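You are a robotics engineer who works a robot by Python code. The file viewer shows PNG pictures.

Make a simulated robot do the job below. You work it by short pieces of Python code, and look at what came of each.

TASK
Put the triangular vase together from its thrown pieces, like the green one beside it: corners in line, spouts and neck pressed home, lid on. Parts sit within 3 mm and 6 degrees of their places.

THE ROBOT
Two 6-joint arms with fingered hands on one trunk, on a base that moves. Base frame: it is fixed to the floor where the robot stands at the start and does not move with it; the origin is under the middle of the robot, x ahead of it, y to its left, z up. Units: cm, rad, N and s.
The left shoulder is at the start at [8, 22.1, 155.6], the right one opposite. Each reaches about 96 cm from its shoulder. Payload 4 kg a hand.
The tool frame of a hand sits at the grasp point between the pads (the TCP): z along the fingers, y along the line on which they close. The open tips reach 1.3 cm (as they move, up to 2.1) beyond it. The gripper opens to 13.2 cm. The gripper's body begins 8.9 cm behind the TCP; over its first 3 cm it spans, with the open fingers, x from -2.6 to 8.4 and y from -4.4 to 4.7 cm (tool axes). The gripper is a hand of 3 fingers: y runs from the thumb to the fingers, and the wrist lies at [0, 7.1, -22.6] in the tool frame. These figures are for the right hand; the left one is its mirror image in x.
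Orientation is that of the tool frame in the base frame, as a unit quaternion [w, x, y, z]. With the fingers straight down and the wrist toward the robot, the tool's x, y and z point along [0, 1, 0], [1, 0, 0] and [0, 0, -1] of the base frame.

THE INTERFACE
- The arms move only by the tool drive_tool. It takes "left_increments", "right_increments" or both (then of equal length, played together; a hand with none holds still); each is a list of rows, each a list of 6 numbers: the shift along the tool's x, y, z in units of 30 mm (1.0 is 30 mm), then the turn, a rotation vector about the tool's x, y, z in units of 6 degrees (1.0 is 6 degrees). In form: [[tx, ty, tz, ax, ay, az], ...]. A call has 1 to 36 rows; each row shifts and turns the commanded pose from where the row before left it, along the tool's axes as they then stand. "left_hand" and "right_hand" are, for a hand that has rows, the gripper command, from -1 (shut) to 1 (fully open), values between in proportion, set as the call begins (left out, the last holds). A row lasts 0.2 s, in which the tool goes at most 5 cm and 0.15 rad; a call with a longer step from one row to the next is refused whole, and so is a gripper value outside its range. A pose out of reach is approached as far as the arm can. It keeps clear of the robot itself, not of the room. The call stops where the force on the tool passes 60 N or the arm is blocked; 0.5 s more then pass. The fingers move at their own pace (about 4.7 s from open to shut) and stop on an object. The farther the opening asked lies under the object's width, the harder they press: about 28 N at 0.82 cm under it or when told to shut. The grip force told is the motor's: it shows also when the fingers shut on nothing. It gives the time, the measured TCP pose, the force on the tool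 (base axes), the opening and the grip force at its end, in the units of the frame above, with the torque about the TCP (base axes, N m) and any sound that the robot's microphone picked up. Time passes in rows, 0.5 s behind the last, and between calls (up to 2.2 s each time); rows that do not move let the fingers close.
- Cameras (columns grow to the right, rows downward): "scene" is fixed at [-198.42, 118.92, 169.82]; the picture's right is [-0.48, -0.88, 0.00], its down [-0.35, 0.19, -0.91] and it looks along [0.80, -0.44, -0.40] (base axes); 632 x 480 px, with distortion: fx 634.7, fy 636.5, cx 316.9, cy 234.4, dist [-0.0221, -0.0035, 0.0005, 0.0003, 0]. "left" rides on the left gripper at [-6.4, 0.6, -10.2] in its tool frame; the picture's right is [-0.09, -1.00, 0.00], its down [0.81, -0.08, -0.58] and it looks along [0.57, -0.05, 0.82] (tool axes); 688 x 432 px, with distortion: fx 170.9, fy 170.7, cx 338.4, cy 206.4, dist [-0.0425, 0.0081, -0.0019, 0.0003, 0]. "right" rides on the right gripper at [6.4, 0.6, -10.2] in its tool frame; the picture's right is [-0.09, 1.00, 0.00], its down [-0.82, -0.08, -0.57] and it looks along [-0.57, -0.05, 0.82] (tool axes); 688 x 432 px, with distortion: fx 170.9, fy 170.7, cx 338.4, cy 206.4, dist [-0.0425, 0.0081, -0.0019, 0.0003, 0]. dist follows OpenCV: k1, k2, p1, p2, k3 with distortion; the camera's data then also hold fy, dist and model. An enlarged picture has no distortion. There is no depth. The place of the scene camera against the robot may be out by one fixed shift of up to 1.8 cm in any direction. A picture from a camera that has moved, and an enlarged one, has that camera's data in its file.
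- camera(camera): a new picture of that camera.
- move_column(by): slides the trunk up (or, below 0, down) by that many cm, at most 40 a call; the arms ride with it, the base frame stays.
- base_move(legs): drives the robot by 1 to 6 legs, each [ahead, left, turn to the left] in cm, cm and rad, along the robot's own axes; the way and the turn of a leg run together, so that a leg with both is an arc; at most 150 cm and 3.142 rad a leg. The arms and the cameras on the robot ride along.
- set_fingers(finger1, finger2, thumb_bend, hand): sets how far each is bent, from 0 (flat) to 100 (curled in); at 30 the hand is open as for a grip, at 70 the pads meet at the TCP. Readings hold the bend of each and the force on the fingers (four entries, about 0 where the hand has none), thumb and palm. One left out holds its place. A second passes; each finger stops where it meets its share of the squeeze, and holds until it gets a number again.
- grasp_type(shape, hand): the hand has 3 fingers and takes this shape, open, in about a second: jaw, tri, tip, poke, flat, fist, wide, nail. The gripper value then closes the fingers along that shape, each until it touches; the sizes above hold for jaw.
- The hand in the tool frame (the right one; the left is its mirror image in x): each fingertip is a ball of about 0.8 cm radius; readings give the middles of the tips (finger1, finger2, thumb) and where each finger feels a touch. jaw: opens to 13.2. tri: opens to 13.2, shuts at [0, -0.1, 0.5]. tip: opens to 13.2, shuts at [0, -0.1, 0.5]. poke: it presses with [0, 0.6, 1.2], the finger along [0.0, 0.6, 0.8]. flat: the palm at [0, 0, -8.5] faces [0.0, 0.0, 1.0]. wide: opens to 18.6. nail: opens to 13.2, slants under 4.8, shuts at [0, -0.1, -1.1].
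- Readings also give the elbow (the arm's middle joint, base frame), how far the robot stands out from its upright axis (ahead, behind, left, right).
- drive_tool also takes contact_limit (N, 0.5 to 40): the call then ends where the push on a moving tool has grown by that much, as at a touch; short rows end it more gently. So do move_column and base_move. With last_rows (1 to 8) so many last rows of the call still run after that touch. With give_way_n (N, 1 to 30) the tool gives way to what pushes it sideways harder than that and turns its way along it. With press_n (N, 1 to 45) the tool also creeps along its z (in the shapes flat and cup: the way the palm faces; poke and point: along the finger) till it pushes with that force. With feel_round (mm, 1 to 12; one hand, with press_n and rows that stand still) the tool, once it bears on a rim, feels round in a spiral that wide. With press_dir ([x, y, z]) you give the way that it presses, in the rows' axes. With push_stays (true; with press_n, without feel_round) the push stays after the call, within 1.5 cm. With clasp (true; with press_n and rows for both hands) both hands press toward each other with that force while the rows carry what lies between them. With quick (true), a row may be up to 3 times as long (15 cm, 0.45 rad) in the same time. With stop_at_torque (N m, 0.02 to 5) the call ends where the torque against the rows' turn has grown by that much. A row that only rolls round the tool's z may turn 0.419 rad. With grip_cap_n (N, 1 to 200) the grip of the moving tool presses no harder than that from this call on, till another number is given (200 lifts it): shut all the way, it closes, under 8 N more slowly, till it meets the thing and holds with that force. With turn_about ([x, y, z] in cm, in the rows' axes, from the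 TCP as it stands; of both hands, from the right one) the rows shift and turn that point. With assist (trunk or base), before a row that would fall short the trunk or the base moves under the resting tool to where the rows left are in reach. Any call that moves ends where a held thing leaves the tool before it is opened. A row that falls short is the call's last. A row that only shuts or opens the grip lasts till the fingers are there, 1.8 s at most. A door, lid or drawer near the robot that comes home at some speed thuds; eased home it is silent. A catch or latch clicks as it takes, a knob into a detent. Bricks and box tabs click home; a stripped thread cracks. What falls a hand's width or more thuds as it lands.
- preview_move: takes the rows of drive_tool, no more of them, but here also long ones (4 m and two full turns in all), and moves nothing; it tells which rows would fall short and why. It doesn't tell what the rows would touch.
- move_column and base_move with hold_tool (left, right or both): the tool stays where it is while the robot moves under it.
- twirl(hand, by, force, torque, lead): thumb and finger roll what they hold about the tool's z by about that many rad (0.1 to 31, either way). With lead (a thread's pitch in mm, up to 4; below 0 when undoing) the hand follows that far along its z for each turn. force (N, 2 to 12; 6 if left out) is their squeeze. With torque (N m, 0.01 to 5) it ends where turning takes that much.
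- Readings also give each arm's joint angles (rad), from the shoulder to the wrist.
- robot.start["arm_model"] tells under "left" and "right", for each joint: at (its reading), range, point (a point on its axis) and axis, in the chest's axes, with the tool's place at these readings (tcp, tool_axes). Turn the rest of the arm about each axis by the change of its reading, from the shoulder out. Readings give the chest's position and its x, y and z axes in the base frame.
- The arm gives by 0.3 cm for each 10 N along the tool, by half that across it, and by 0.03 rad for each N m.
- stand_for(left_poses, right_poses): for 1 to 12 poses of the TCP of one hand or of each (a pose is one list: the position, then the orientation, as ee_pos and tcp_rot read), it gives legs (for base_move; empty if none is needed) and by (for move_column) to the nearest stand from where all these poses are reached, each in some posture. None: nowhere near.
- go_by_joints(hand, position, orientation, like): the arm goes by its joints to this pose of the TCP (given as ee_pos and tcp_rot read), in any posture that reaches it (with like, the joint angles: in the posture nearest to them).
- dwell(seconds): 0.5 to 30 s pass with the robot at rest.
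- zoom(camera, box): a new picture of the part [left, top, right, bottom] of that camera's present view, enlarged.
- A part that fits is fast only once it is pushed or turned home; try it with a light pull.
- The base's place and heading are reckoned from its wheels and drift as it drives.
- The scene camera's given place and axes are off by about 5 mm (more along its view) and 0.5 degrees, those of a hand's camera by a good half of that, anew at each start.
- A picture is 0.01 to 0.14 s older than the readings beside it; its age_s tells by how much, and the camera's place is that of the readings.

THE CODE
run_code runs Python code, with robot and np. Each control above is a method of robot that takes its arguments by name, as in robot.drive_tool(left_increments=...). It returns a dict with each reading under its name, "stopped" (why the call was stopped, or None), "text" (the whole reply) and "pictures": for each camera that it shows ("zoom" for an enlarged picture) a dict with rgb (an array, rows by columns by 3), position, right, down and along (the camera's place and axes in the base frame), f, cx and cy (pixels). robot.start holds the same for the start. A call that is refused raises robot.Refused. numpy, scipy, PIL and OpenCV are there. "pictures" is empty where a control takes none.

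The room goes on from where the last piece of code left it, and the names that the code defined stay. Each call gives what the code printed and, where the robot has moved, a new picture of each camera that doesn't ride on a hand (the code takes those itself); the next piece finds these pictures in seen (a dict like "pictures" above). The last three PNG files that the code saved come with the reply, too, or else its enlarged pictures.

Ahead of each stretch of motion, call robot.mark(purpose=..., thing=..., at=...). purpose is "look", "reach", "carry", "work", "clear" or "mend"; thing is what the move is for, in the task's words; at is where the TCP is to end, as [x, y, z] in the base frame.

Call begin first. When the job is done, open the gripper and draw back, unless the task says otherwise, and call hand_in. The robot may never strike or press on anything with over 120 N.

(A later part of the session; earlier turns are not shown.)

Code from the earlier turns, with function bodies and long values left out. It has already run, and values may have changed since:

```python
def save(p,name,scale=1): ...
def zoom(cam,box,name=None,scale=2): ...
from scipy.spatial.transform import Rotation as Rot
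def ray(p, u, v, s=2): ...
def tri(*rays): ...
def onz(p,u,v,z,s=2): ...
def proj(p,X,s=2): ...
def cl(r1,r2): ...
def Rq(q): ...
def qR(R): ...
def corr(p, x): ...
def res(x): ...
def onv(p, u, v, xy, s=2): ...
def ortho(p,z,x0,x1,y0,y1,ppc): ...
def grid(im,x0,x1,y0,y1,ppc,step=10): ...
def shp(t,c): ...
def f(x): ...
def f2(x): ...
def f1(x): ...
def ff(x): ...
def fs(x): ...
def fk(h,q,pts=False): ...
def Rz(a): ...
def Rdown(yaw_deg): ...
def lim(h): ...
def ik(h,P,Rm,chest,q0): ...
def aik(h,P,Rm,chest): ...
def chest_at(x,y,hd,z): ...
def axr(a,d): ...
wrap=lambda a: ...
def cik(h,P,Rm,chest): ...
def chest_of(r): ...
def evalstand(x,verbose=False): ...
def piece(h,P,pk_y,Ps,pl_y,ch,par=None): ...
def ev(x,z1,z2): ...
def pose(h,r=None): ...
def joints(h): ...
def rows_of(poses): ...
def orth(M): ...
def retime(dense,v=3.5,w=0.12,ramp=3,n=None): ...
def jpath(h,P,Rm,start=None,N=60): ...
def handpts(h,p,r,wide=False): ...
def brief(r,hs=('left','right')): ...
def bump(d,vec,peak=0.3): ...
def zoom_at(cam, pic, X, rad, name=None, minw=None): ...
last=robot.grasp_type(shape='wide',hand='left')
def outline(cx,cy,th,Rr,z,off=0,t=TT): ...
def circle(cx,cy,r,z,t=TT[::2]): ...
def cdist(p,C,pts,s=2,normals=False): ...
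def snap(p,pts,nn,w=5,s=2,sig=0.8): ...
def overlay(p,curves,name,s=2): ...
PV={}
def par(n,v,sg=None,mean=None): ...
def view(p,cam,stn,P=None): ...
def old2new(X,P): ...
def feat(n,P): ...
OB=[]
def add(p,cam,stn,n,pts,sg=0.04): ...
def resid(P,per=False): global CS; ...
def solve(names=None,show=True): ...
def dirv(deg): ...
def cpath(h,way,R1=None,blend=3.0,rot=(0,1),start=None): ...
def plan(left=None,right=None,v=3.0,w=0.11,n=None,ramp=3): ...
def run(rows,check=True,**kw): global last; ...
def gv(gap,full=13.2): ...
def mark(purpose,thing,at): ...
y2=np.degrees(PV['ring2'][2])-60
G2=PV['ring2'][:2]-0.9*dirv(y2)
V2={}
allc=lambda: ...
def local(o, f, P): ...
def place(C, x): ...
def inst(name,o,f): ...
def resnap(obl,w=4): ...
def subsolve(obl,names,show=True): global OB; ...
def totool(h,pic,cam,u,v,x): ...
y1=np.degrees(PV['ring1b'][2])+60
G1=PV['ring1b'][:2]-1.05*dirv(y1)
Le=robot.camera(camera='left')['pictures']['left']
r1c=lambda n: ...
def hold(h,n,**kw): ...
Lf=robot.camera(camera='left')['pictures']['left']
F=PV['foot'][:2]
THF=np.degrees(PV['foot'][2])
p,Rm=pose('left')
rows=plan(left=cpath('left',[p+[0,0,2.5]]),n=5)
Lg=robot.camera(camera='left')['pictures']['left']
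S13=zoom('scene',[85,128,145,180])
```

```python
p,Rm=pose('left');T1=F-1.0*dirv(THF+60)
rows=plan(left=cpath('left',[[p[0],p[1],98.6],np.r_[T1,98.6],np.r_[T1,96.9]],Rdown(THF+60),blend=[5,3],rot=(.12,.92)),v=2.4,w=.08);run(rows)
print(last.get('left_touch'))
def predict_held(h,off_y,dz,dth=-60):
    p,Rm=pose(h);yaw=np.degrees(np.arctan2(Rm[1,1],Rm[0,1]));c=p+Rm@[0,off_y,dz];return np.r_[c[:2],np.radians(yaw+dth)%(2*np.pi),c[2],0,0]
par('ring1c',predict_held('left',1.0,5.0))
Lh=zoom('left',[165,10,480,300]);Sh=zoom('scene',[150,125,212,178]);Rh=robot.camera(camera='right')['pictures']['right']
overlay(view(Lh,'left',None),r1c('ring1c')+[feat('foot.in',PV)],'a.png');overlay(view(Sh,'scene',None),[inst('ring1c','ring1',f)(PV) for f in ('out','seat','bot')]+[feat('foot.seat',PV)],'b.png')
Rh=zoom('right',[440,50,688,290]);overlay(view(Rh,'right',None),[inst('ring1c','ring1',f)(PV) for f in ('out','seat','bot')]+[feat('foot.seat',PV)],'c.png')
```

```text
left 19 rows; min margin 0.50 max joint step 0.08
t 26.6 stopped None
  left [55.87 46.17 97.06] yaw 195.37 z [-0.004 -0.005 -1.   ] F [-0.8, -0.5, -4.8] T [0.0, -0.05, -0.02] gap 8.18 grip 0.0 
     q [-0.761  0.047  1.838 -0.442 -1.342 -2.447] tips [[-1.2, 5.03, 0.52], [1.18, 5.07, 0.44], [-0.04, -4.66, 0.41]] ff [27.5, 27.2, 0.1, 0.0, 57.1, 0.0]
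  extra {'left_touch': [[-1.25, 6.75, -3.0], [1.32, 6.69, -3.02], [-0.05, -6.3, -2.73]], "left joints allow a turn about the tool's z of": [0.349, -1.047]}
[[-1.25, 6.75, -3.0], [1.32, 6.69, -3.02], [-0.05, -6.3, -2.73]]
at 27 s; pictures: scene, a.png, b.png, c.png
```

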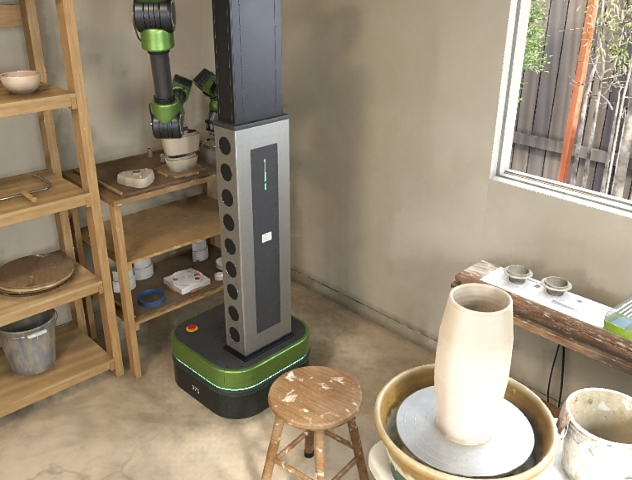

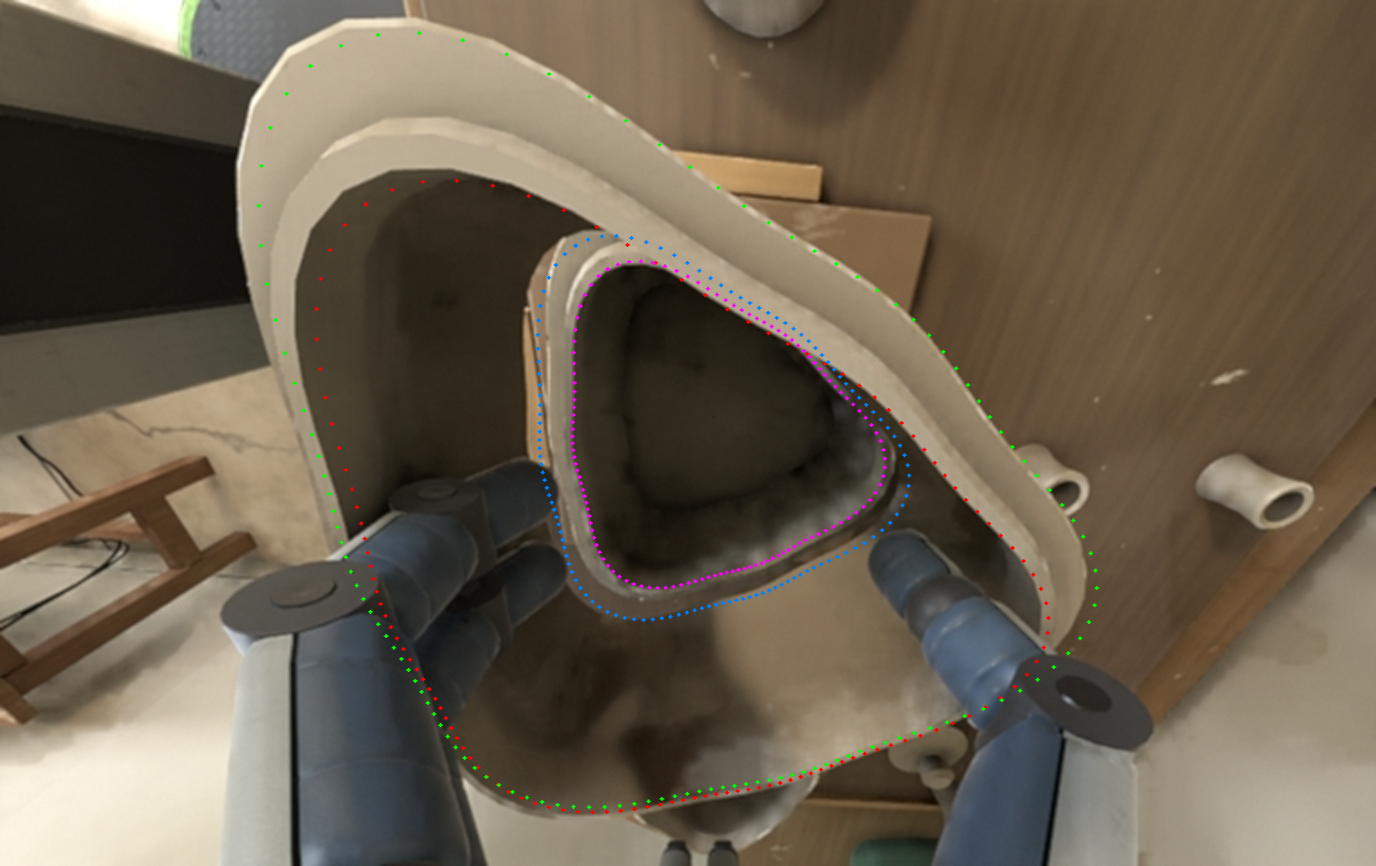

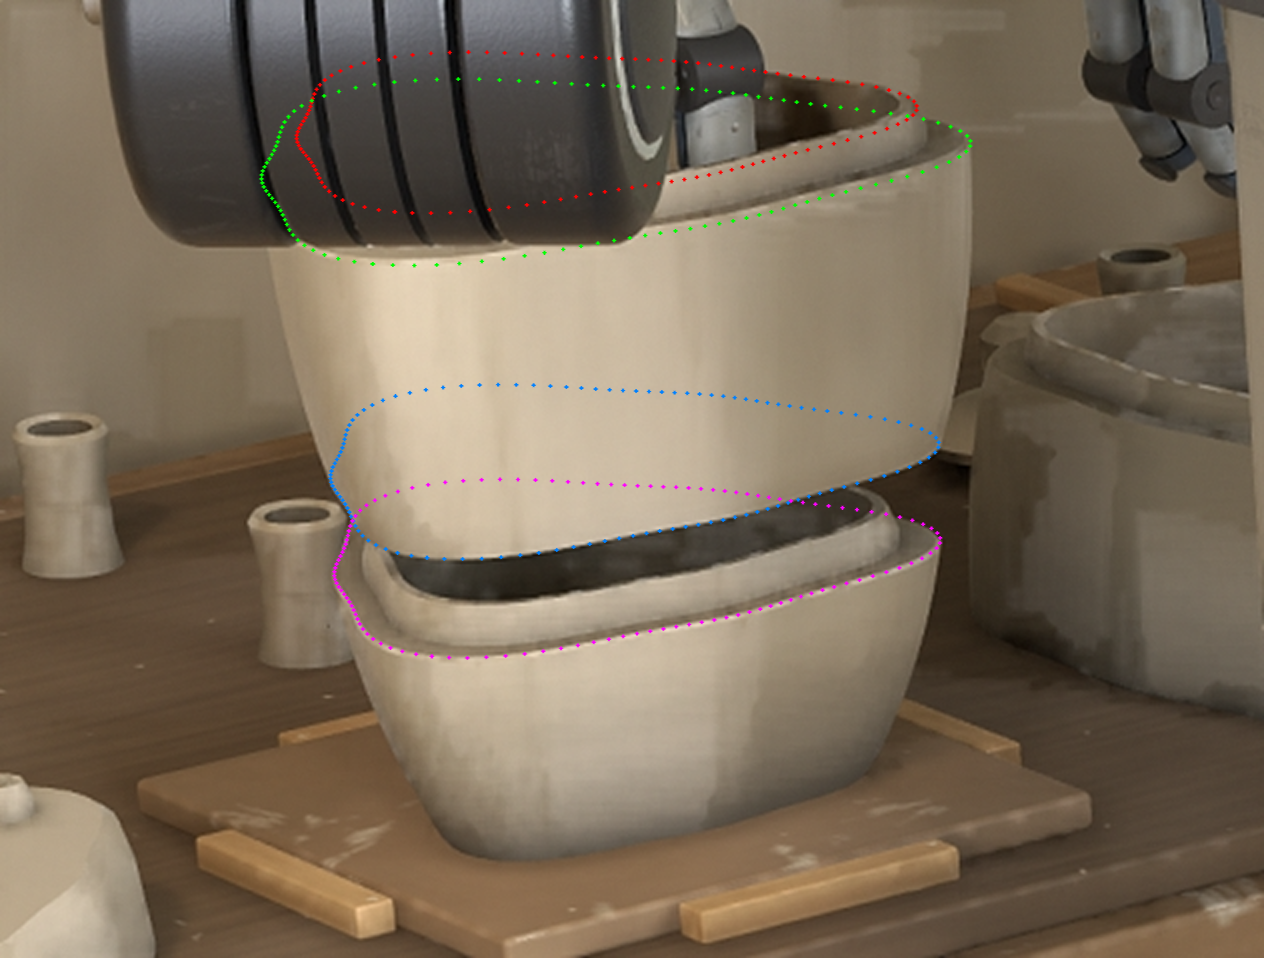

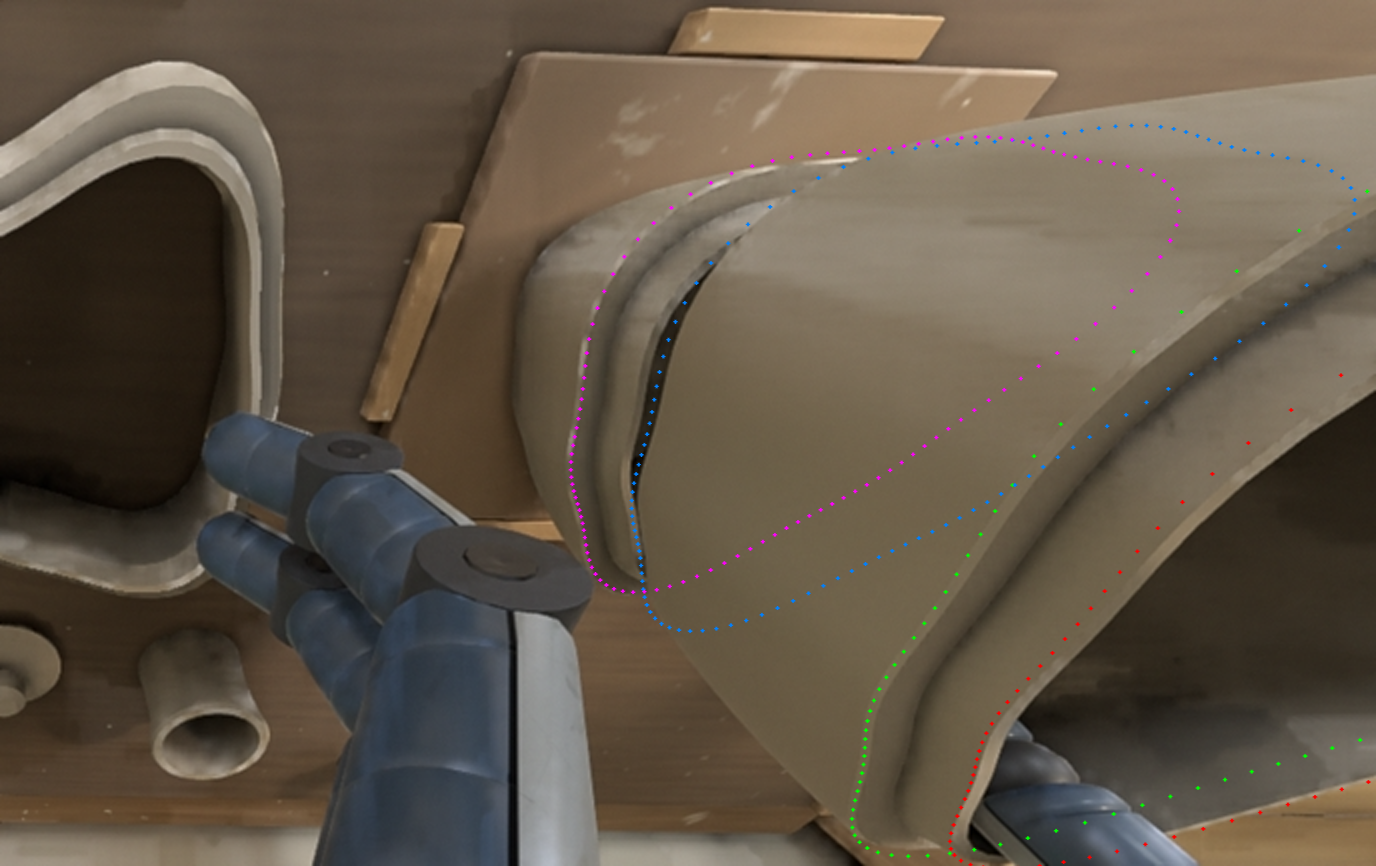

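```python
k0=len(OB);I=lambda f:inst('ring1c','ring1',f)
add(Lh,'left','n3',I('in'),[(345,470),(312,385),(297,310),(303,250),(335,200),(400,169),(470,173),(540,199),(600,230),(700,290),(800,346),(870,402),(930,470),(1000,540),(1037,600)])
add(Lh,'left','n3',I('seat'),[(325,520),(292,410),(258,310),(238,220),(243,130),(280,62),(360,19),(450,27),(540,66),(640,128),(740,205),(830,258),(900,305),(960,385),(1010,450),(1075,530),(1084,600)])
add(Lh,'left','n3',I('ibot'),[(527,420),(525,330),(535,270),(575,234),(585,595),(640,614),(720,601),(800,568),(895,480)],.08)
add(Lh,'left','n3','foot.in',[(574,420),(575,340),(590,285),(630,264),(585,510),(605,565),(650,588),(720,576),(790,553),(850,520),(885,465)])
add(Sh,'scene',None,I('bot'),[(345,505),(375,545),(440,558),(530,552),(640,533),(740,515),(850,485),(925,460)]);add(Sh,'scene',None,I('seat'),[(700,220),(800,197),(900,170),(962,145),(400,260),(480,256)],.06)
add(Sh,'scene',None,I('out'),[(800,77),(880,85),(915,103)],.06)
add(Sh,'scene',None,'foot.seat',[(335,580),(365,632),(430,656),(520,654),(640,632),(760,610),(860,581),(930,556)])
add(Rh,'right','n4','foot.seat',[(840,157),(760,167),(690,197),(630,255),(595,320),(580,390),(568,460),(580,530)])
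add(Rh,'right','n4',I('bot'),[(715,268),(690,305),(668,370),(655,430),(640,480),(640,545)],.06)
add(Rh,'right','n4',I('in'),[(1370,392),(1290,445),(1210,510),(1140,590),(1070,668),(1020,720),(990,785)]);add(Rh,'right','n4',I('seat'),[(1340,220),(1230,295),(1120,390),(1030,480),(965,575),(900,660),(868,730),(858,810)],.08)
k3=k0
subsolve(OB[k0:],['ring1c','n3','n4'],False);resnap(OB[k0:]);subsolve(OB[k0:],['ring1c','n3','n4'])
print('foot',PV['foot'],'diff',PV['foot']-PV['ring1c'][:3],'pred',predict_held('left',1,5))
overlay(view(Lh,'left','n3'),r1c('ring1c')+[feat('foot.in',PV)],'a.png')
```

```text
ring1c [54.5987, 45.9433, 2.3624, 92.0612, -0.0053, 0.021] +- [0.024 0.026 0.003 0.015 0.002 0.003]
n3 [0.0013, -0.0007, -0.0011, 0.0528, -0.0284, -0.0284] +- [0.002 0.002 0.002 0.033 0.032 0.023]
n4 [0.0026, 0.0002, -0.0006, 0.0376, -0.0797, 0.0108] +- [0.002 0.002 0.002 0.045 0.046 0.04 ]
rms [0.085, 0.032, 0.104, 0.089, 0.014, 0.079, 0.045, 0.035, 0.034, 0.072, 0.03, 0.042]
foot [55.042 45.962  2.367] diff [0.443 0.019 0.004] pred [54.888 45.881  2.363 92.065  0.     0.   ]
at 27 s; pictures: a.png
```

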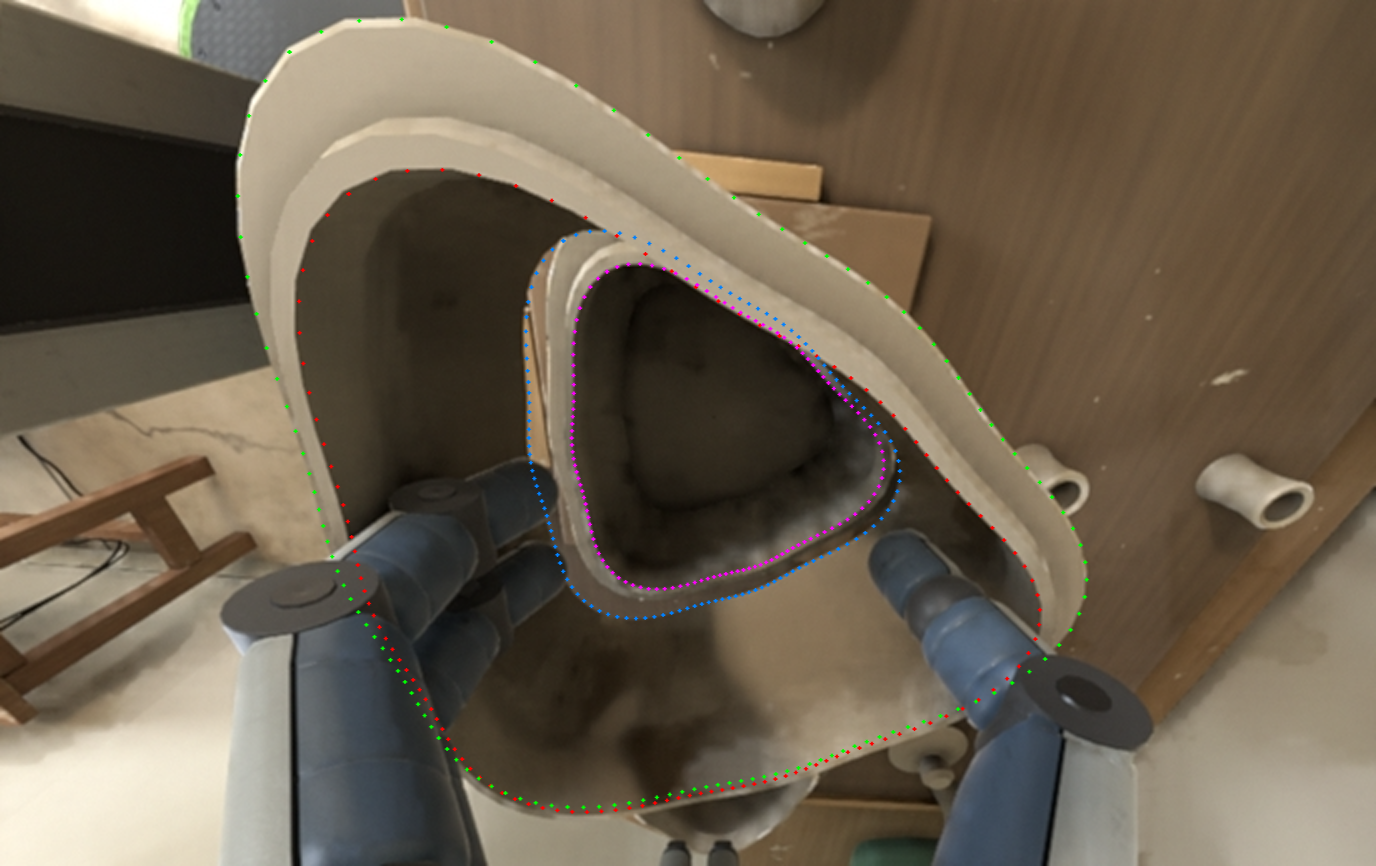

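```python
def RX(x): return Rot.from_rotvec([x[4],x[5],0]).as_matrix()@Rz(x[2])
def tcp_for(h,xnow,xgoal):
    p,Rm=pose(h);D=RX(xgoal)@RX(xnow).T
    return np.array(xgoal)[[0,1,3]]+D@(p-np.array(xnow)[[0,1,3]]),D@Rm
ZS1=PV['zf'][0]+PV['gfoot'][4];print(ZS1)
goal=np.r_[PV['foot'],ZS1+1.15,0,0]
P_,R_=tcp_for('left',PV['ring1c'],goal)
run(plan(left=cpath('left',[P_],R_),n=4),contact_limit=6)
par('ring1d',goal);I=lambda f:inst('ring1d','ring1',f)
Li=zoom('left',[260,75,420,235]);Si=zoom('scene',[155,135,207,175]);Ri=zoom('right',[460,70,620,230])
overlay(view(Li,'left','n3'),[I('ibot')(PV),feat('foot.in',PV)],'a.png');overlay(view(Si,'scene',None),[I('bot')(PV),feat('foot.seat',PV)],'b.png');overlay(view(Ri,'right','n4'),[I('bot')(PV),feat('foot.seat',PV),I('seat')(PV)],'c.png')
```

```text
89.71948758900861
left 4 rows; min margin 0.55 max joint step 0.02
t 28.0 stopped None
  left [56.2  46.18 95.97] yaw 195.78 z [ 0.021  0.004 -1.   ] F [-0.5, -1.0, -5.6] T [0.03, -0.08, 0.01] gap 8.41 grip 0.1 
     q [-0.768  0.04   1.806 -0.471 -1.297 -2.412] tips [[-1.11, 5.21, 0.57], [1.17, 5.06, 0.52], [-0.05, -4.57, 0.47]] ff [29.6, 24.6, 0.1, 0.0, 56.7, 0.1]
  extra {'left_touch': [[-1.33, 6.68, -2.82], [1.25, 6.7, -2.93], [-0.17, -6.29, -2.65]], "left joints allow a turn about the tool's z of": [0.349, -1.222]}
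at 28 s; pictures: scene, a.png, b.png, c.png
```

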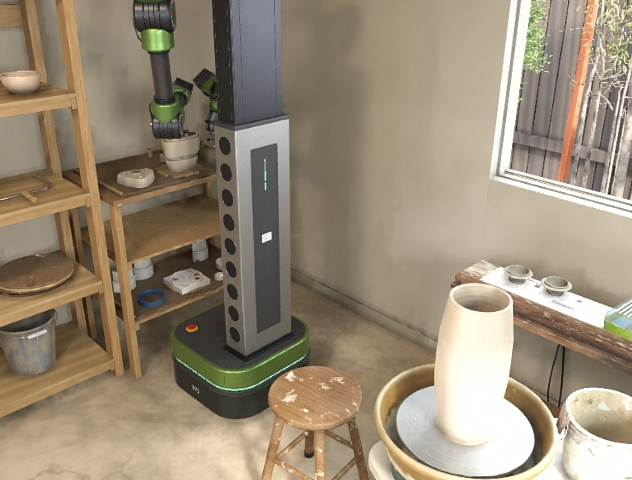

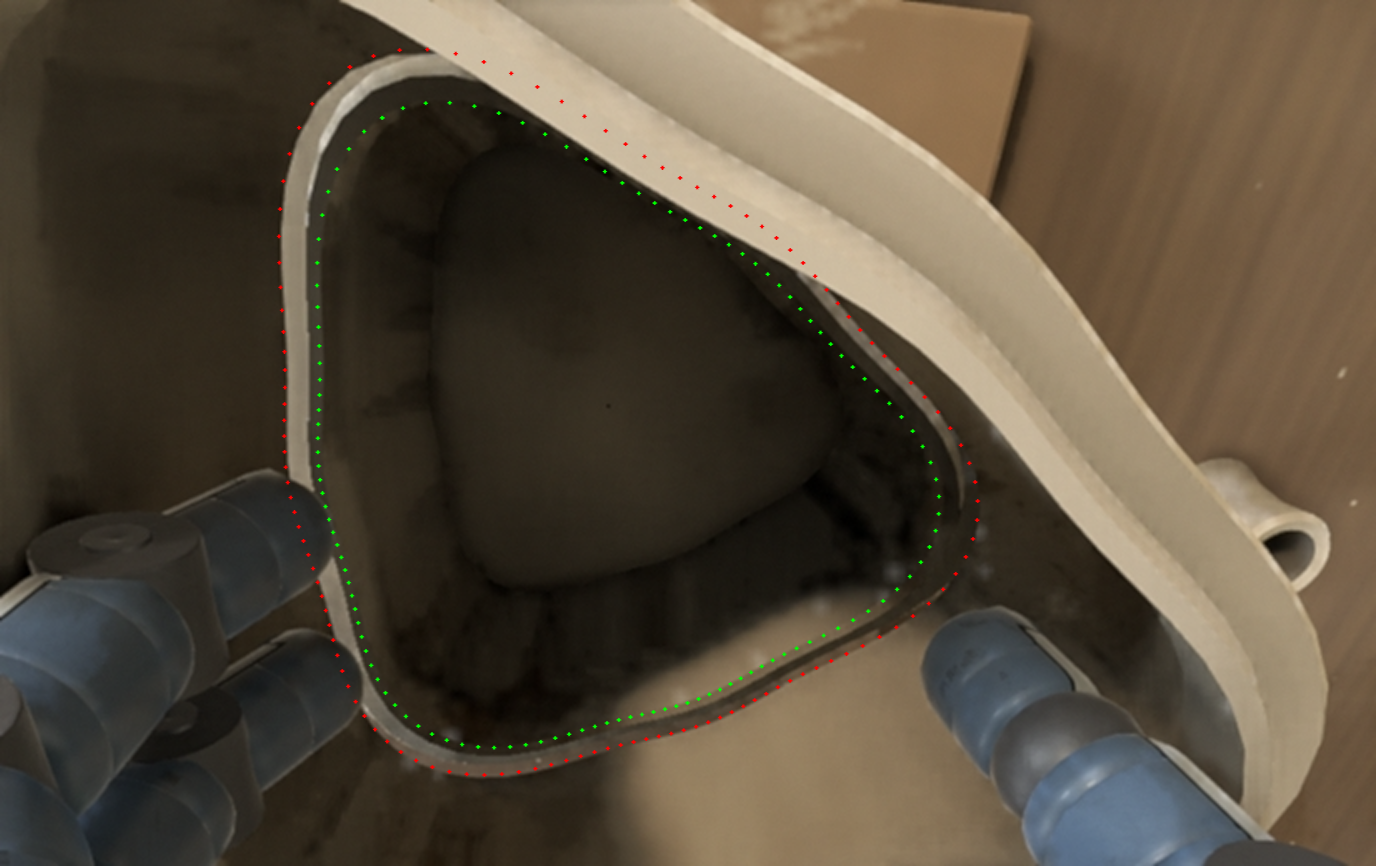

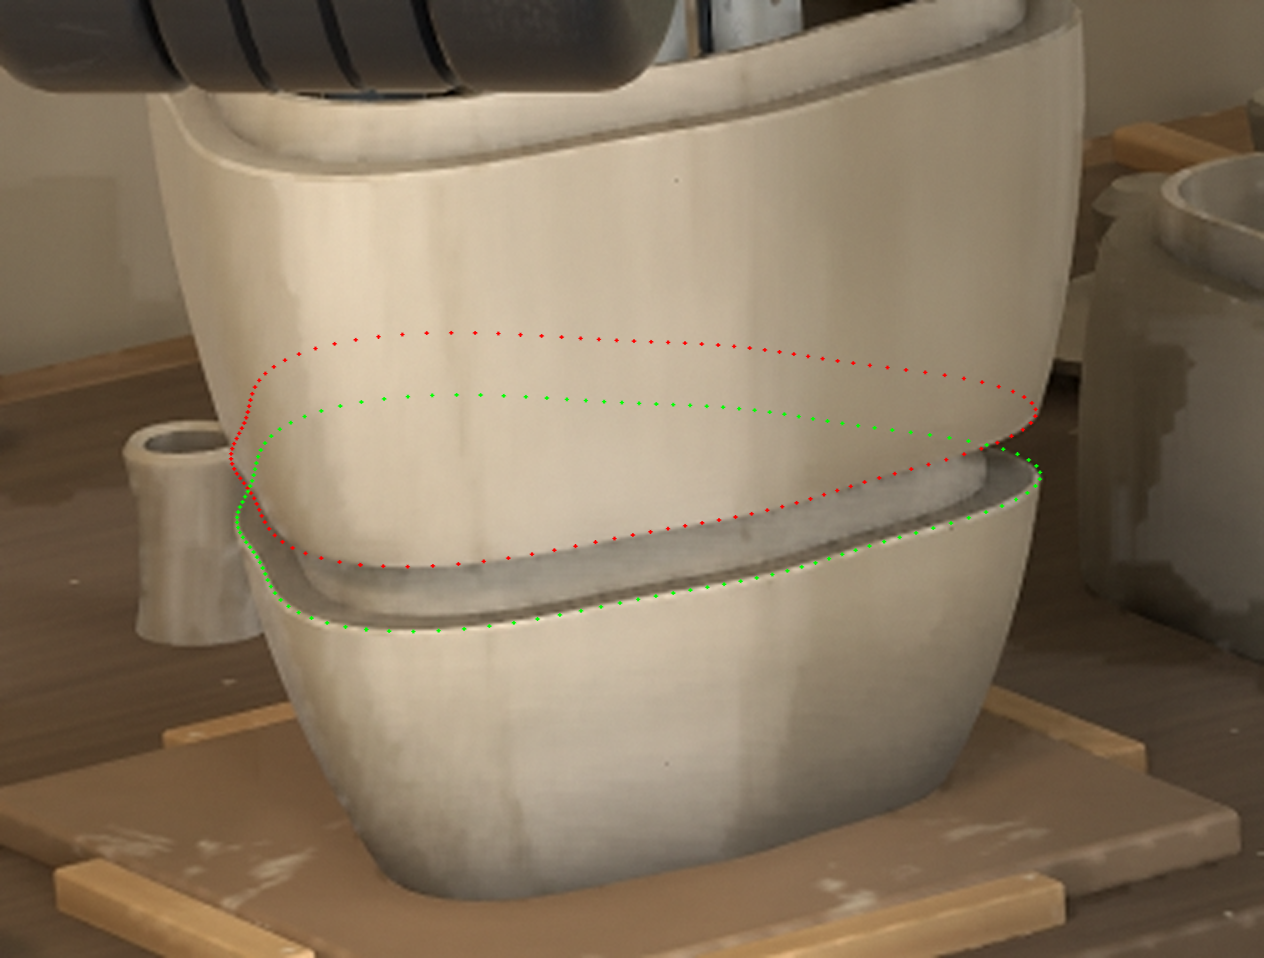

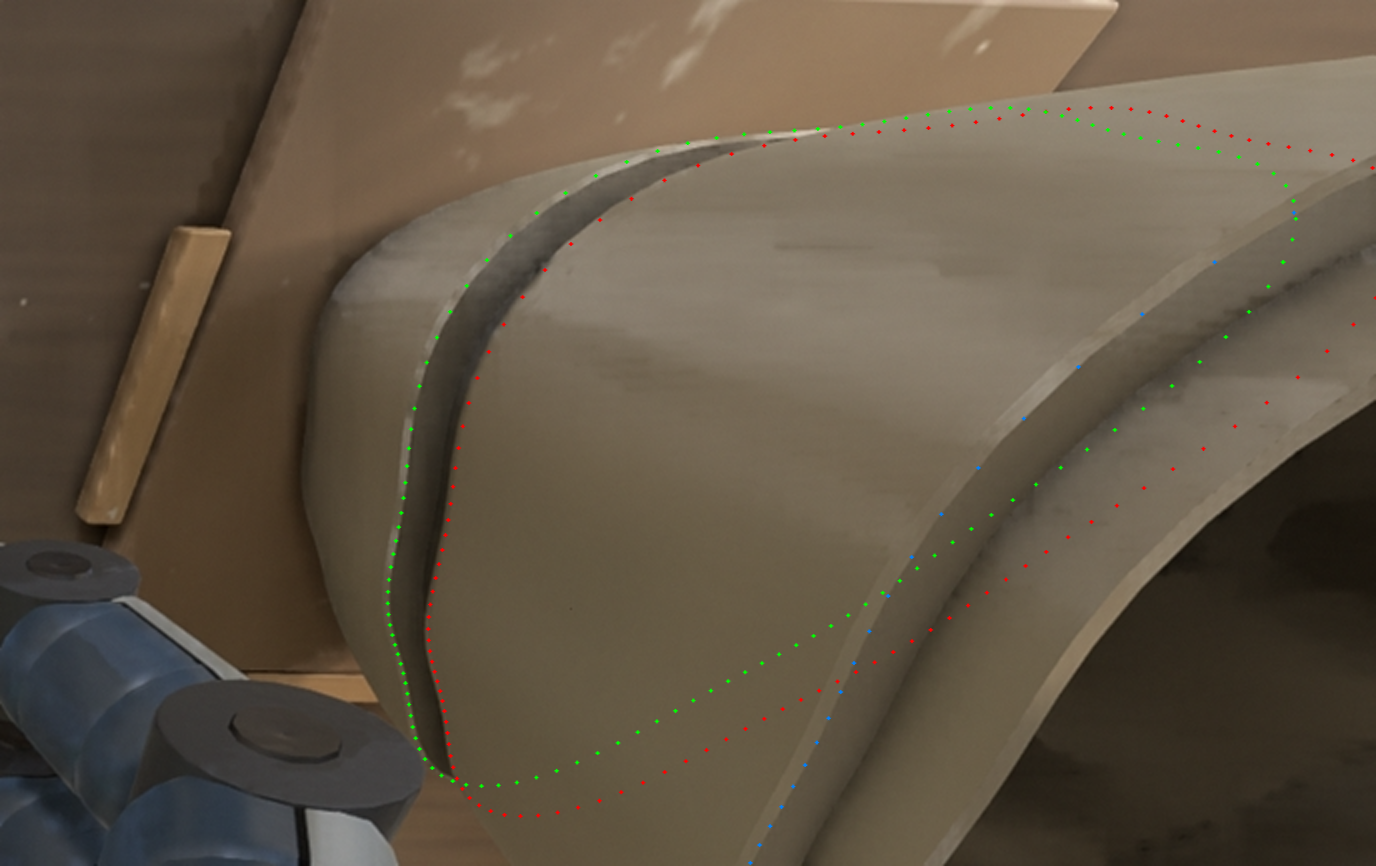

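```python
p,Rm=pose('left')
run(plan(left=cpath('left',[p+[0,0,-1.55]]),n=7,ramp=1),contact_limit=9)
Si=zoom('scene',[155,135,207,175],'b.png');Ri=zoom('right',[460,70,620,230],'c.png')
```

```text
left 7 rows; min margin 0.59 max joint step 0.01
t 29.7 stopped None
  left [56.16 46.13 94.84] yaw 195.78 z [ 0.021  0.002 -1.   ] F [0.5, 2.9, 4.8] T [-0.02, 0.0, 0.02] gap 8.28 grip 0.0 
     q [-0.768  0.035  1.777 -0.475 -1.265 -2.395] tips [[-1.2, 5.11, 0.48], [1.16, 5.12, 0.67], [-0.05, -4.57, 0.47]] ff [27.6, 28.3, 0.0, 0.0, 58.2, 0.1]
  extra {'left_touch': [[-1.3, 6.78, -3.01], [1.32, 6.69, -3.03], [-0.03, -6.28, -2.62]], "left joints allow a turn about the tool's z of": [0.524, -1.222]}
at 30 s; pictures: scene, b.png, c.png
```

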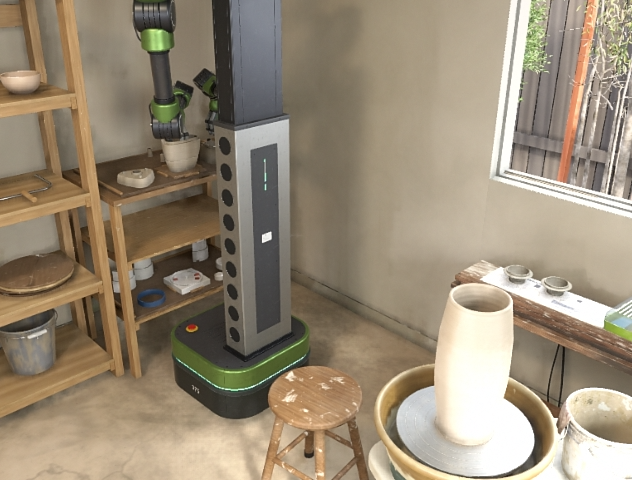

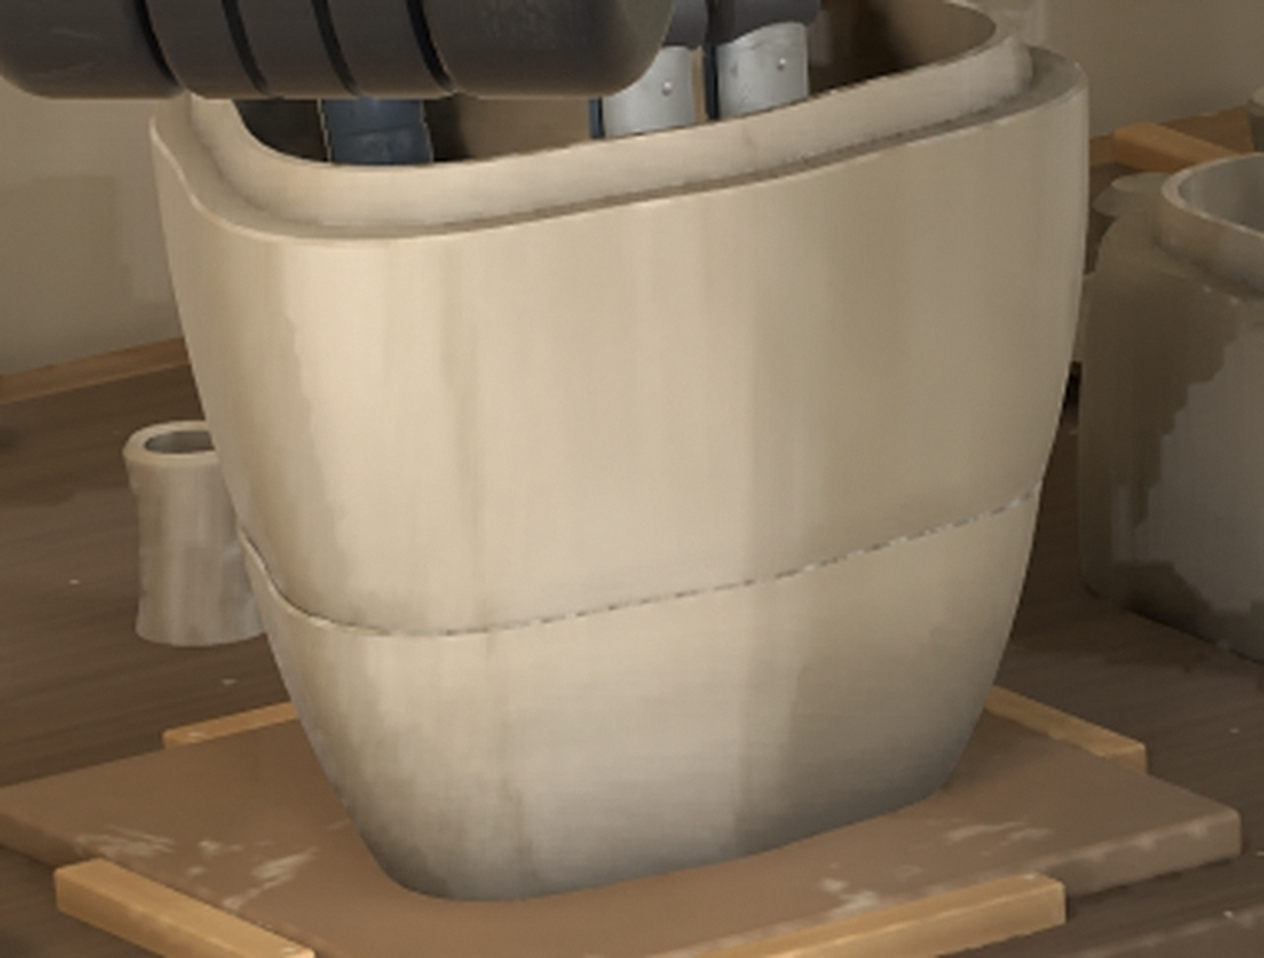

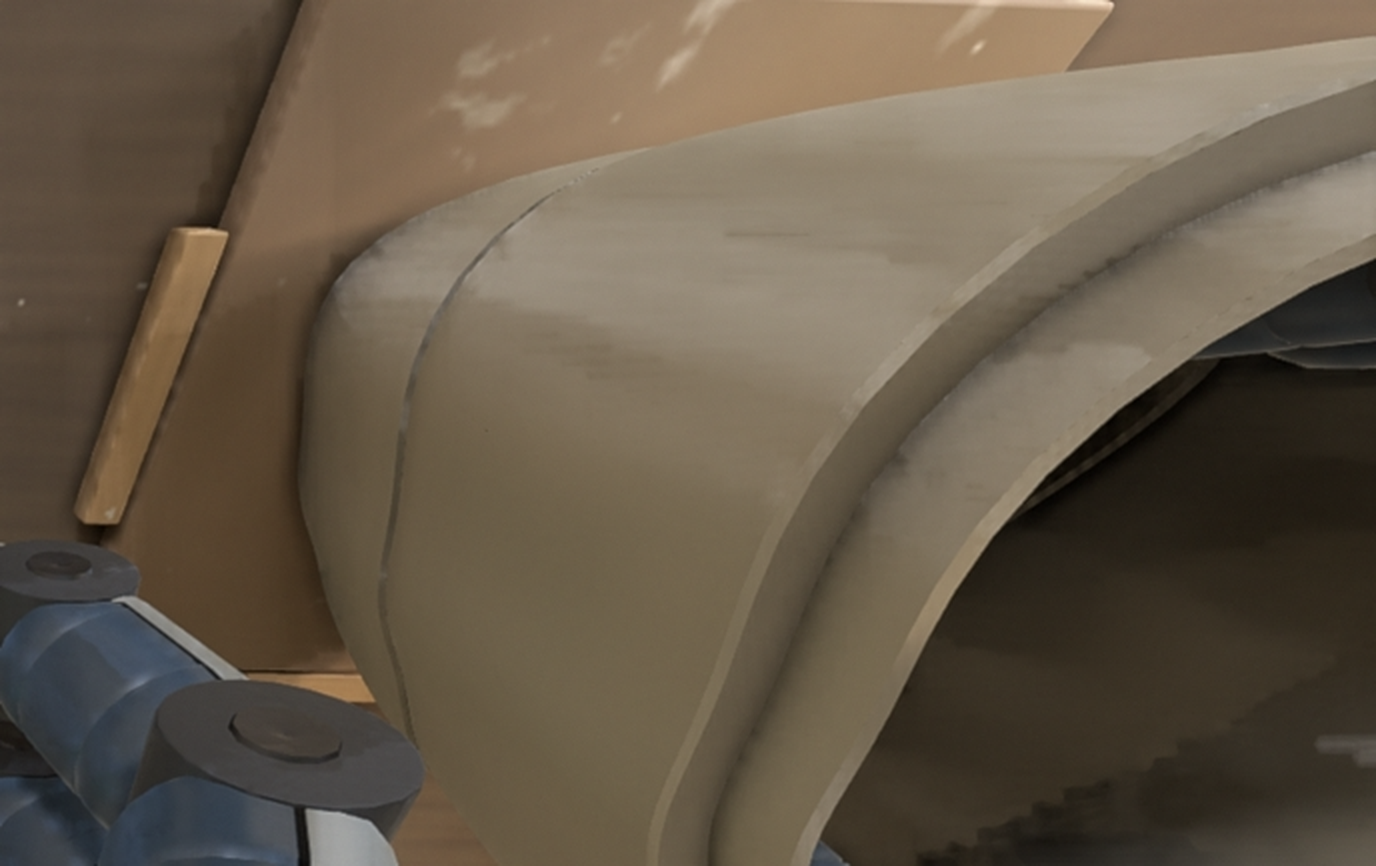

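```python
p,Rm=pose('left');y3=np.degrees(PV['shd'][2])+60;G3=PV['shd'][:2]-1.0*dirv(y3)
mark('clear','lower ring of the vase',np.r_[G3,97])
hold('left',1,left_hand=gv(5.8,18.6))
if max(last['left_finger forces'])<1 and last['left_finger_gap']<6.6:
    run(plan(left=cpath('left',[[p[0]-.25,p[1]-.05,102.5],np.r_[G3,102.5],np.r_[G3,97]],Rdown(y3),blend=[3,4],rot=(.2,.95))))
    mark('reach','upper ring of the vase',np.r_[G2,88.8])
    last=robot.grasp_type(shape='wide',hand='right');brief(last,['right'])
par('ring1e',np.r_[PV['foot'],ZS1,0,0])
Lj=robot.camera(camera='left')['pictures']['left'];Rj=robot.camera(camera='right')['pictures']['right']
cur=lambda:[inst('ring1e','ring1',f)(PV) for f in ('in','seat')]+[feat(n,PV) for n in ('ring2.in','ring2.seat','shd.top','neck.in','lid.rim','A','B','C')]
overlay(view(Lj,'left',None),cur(),'a.png');overlay(view(Rj,'right','n4'),cur(),'c.png')
```

```text
t 31.2 stopped None
  left [56.25 46.08 94.54] yaw 195.78 z [ 0.02   0.003 -1.   ] F [-0.1, 0.2, 0.3] T [0.0, -0.02, 0.0] gap 5.72 grip 0.1 
     q [-0.77   0.035  1.772 -0.476 -1.264 -2.393] tips [[-1.16, 3.62, 0.56], [1.23, 3.58, 0.48], [-0.04, -3.79, 0.45]] ff [0.0, 0.0, 0.0, 0.1, 0.0, 0.1]
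  extra {'left_mean force': [-0.23, 0.61, 1.42], 'right_mean force': [0.01, -0.08, 0.07], "left joints allow a turn about the tool's z of": [0.524, -1.222]}
left 14 rows; min margin 0.40 max joint step 0.08
t 34.6 stopped None
  left [49.32 66.56 97.06] yaw 240.45 z [-0.003 -0.005 -1.   ] F [-0.3, -0.3, -0.7] T [-0.02, 0.04, -0.01] gap 5.8 grip 0.0 
     q [-0.347 -0.136  2.032 -0.6   -1.534 -2.145] tips [[-1.19, 3.69, 0.52], [1.15, 3.65, 0.5], [-0.04, -3.79, 0.45]] ff [0.0, 0.0, 0.1, 0.0, 0.0, 0.0]
  extra {"left joints allow a turn about the tool's z of": [0.698, -0.698]}
t 35.5 stopped None
  right [62.36 24.89 96.48] yaw 112.37 z [ 0.004  0.003 -1.   ] F [-0.3, -0.4, -0.1] T [0.02, -0.03, -0.07] gap 18.58 grip 0.0 
     q [-0.037 -0.086  1.963 -0.714 -1.775 -1.798] tips [[1.15, 10.06, -1.14], [-1.2, 10.15, -1.08], [0.06, -10.18, -1.28]] ff [0.0, 0.0, 0.0, 0.0, 0.1, 0.0]
at 36 s; pictures: scene, a.png, c.png
```

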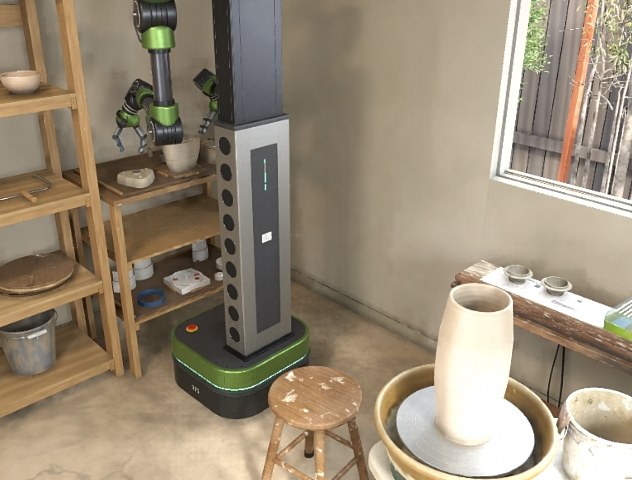

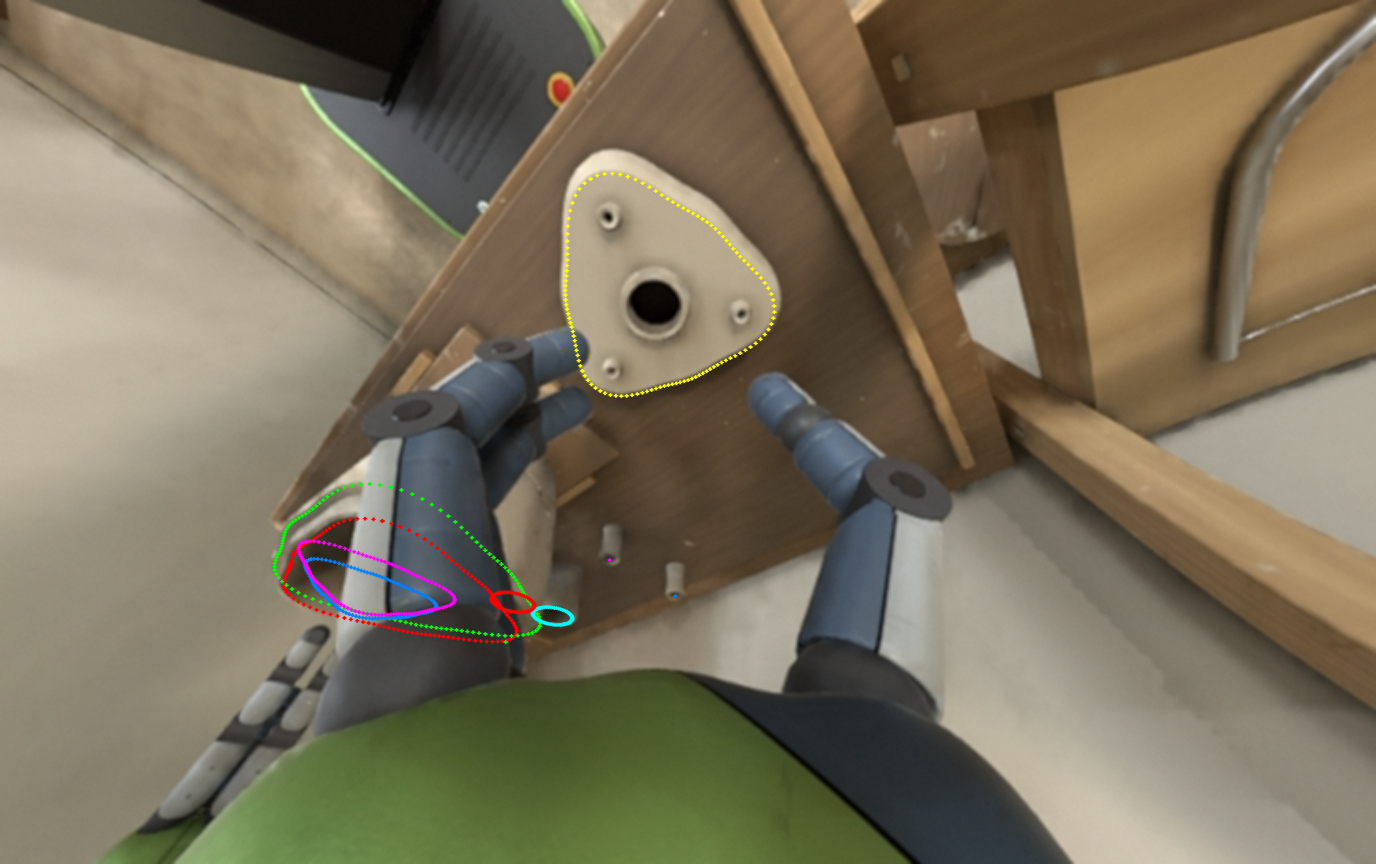

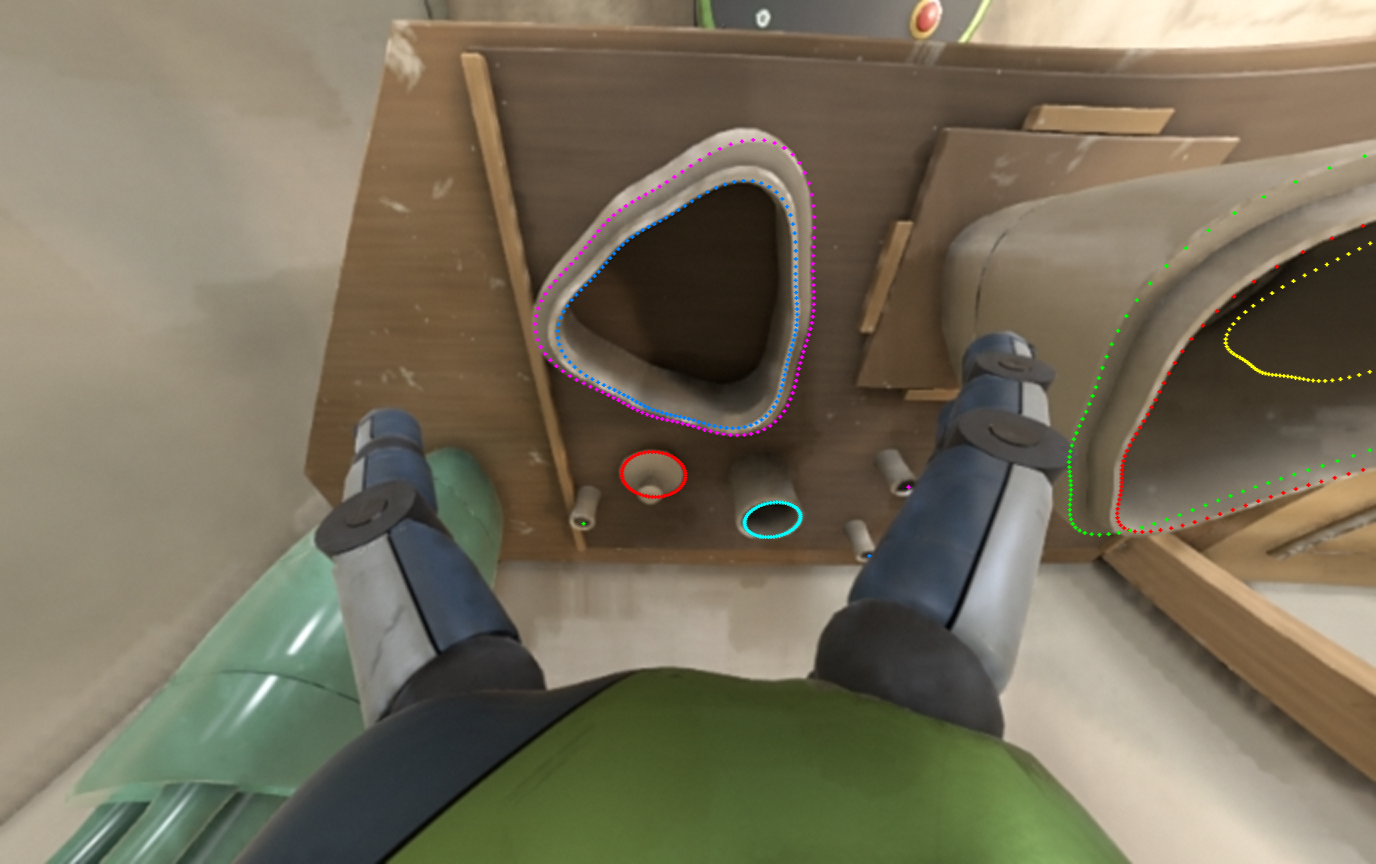

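```python
V2['L_shd']=zoom('left',[245,68,425,205]);V2['R_small']=zoom('right',[270,190,470,300]);V2['R_ring2']=zoom('right',[240,55,440,225])
G2=PV['ring2'][:2]-1.1*dirv(y2)
run(plan(right=cpath('right',[np.r_[G2,88.7]],Rdown(y2)),n=8),right_hand=gv(17.3,18.6))
if last['stopped'] is None and max(last['right_finger forces'])<1:
    hold('right',2,right_hand=gv(13.5,18.6))
Rk=robot.camera(camera='right')['pictures']['right'];overlay(view(Rk,'right',None),cur(),'c.png')
```

```text
right 8 rows; min margin 0.23 max joint step 0.04
t 37.6 stopped None
  right [62.44 24.51 88.75] yaw 111.90 z [-0.003 -0.007 -1.   ] F [0.0, -0.3, 1.1] T [0.01, 0.01, -0.04] gap 17.02 grip 0.2 
     q [-0.03  -0.096  1.747 -0.702 -1.609 -1.653] tips [[1.24, 9.29, -0.72], [-1.2, 9.19, -0.72], [-0.05, -9.42, -0.86]] ff [0.0, 0.0, 0.0, 0.1, 0.0, 0.0]
  extra {"right joints allow a turn about the tool's z of": [0.698, -1.222]}
t 39.2 stopped None
  right [62.37 24.41 88.82] yaw 111.68 z [ 0.001 -0.004 -1.   ] F [-1.4, -1.8, 2.9] T [-0.01, 0.0, -0.05] gap 15.04 grip 27.2 
     q [-0.031 -0.096  1.749 -0.703 -1.613 -1.649] tips [[1.18, 8.01, 0.12], [-1.21, 7.94, 0.11], [0.03, -8.04, -0.09]] ff [5.6, 6.1, 0.0, 0.0, 12.0, 0.0]
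  extra {'left_mean force': [-0.24, 0.09, 0.07], 'right_mean force': [-0.63, -1.2, 1.37], 'right_touch': [[1.19, 7.33, -0.51], [-1.11, 7.31, -0.49], [-0.23, -7.17, -0.87]], "right joints allow a turn about the tool's z of": [0.698, -1.222]}
at 39 s; pictures: scene, c.png
```

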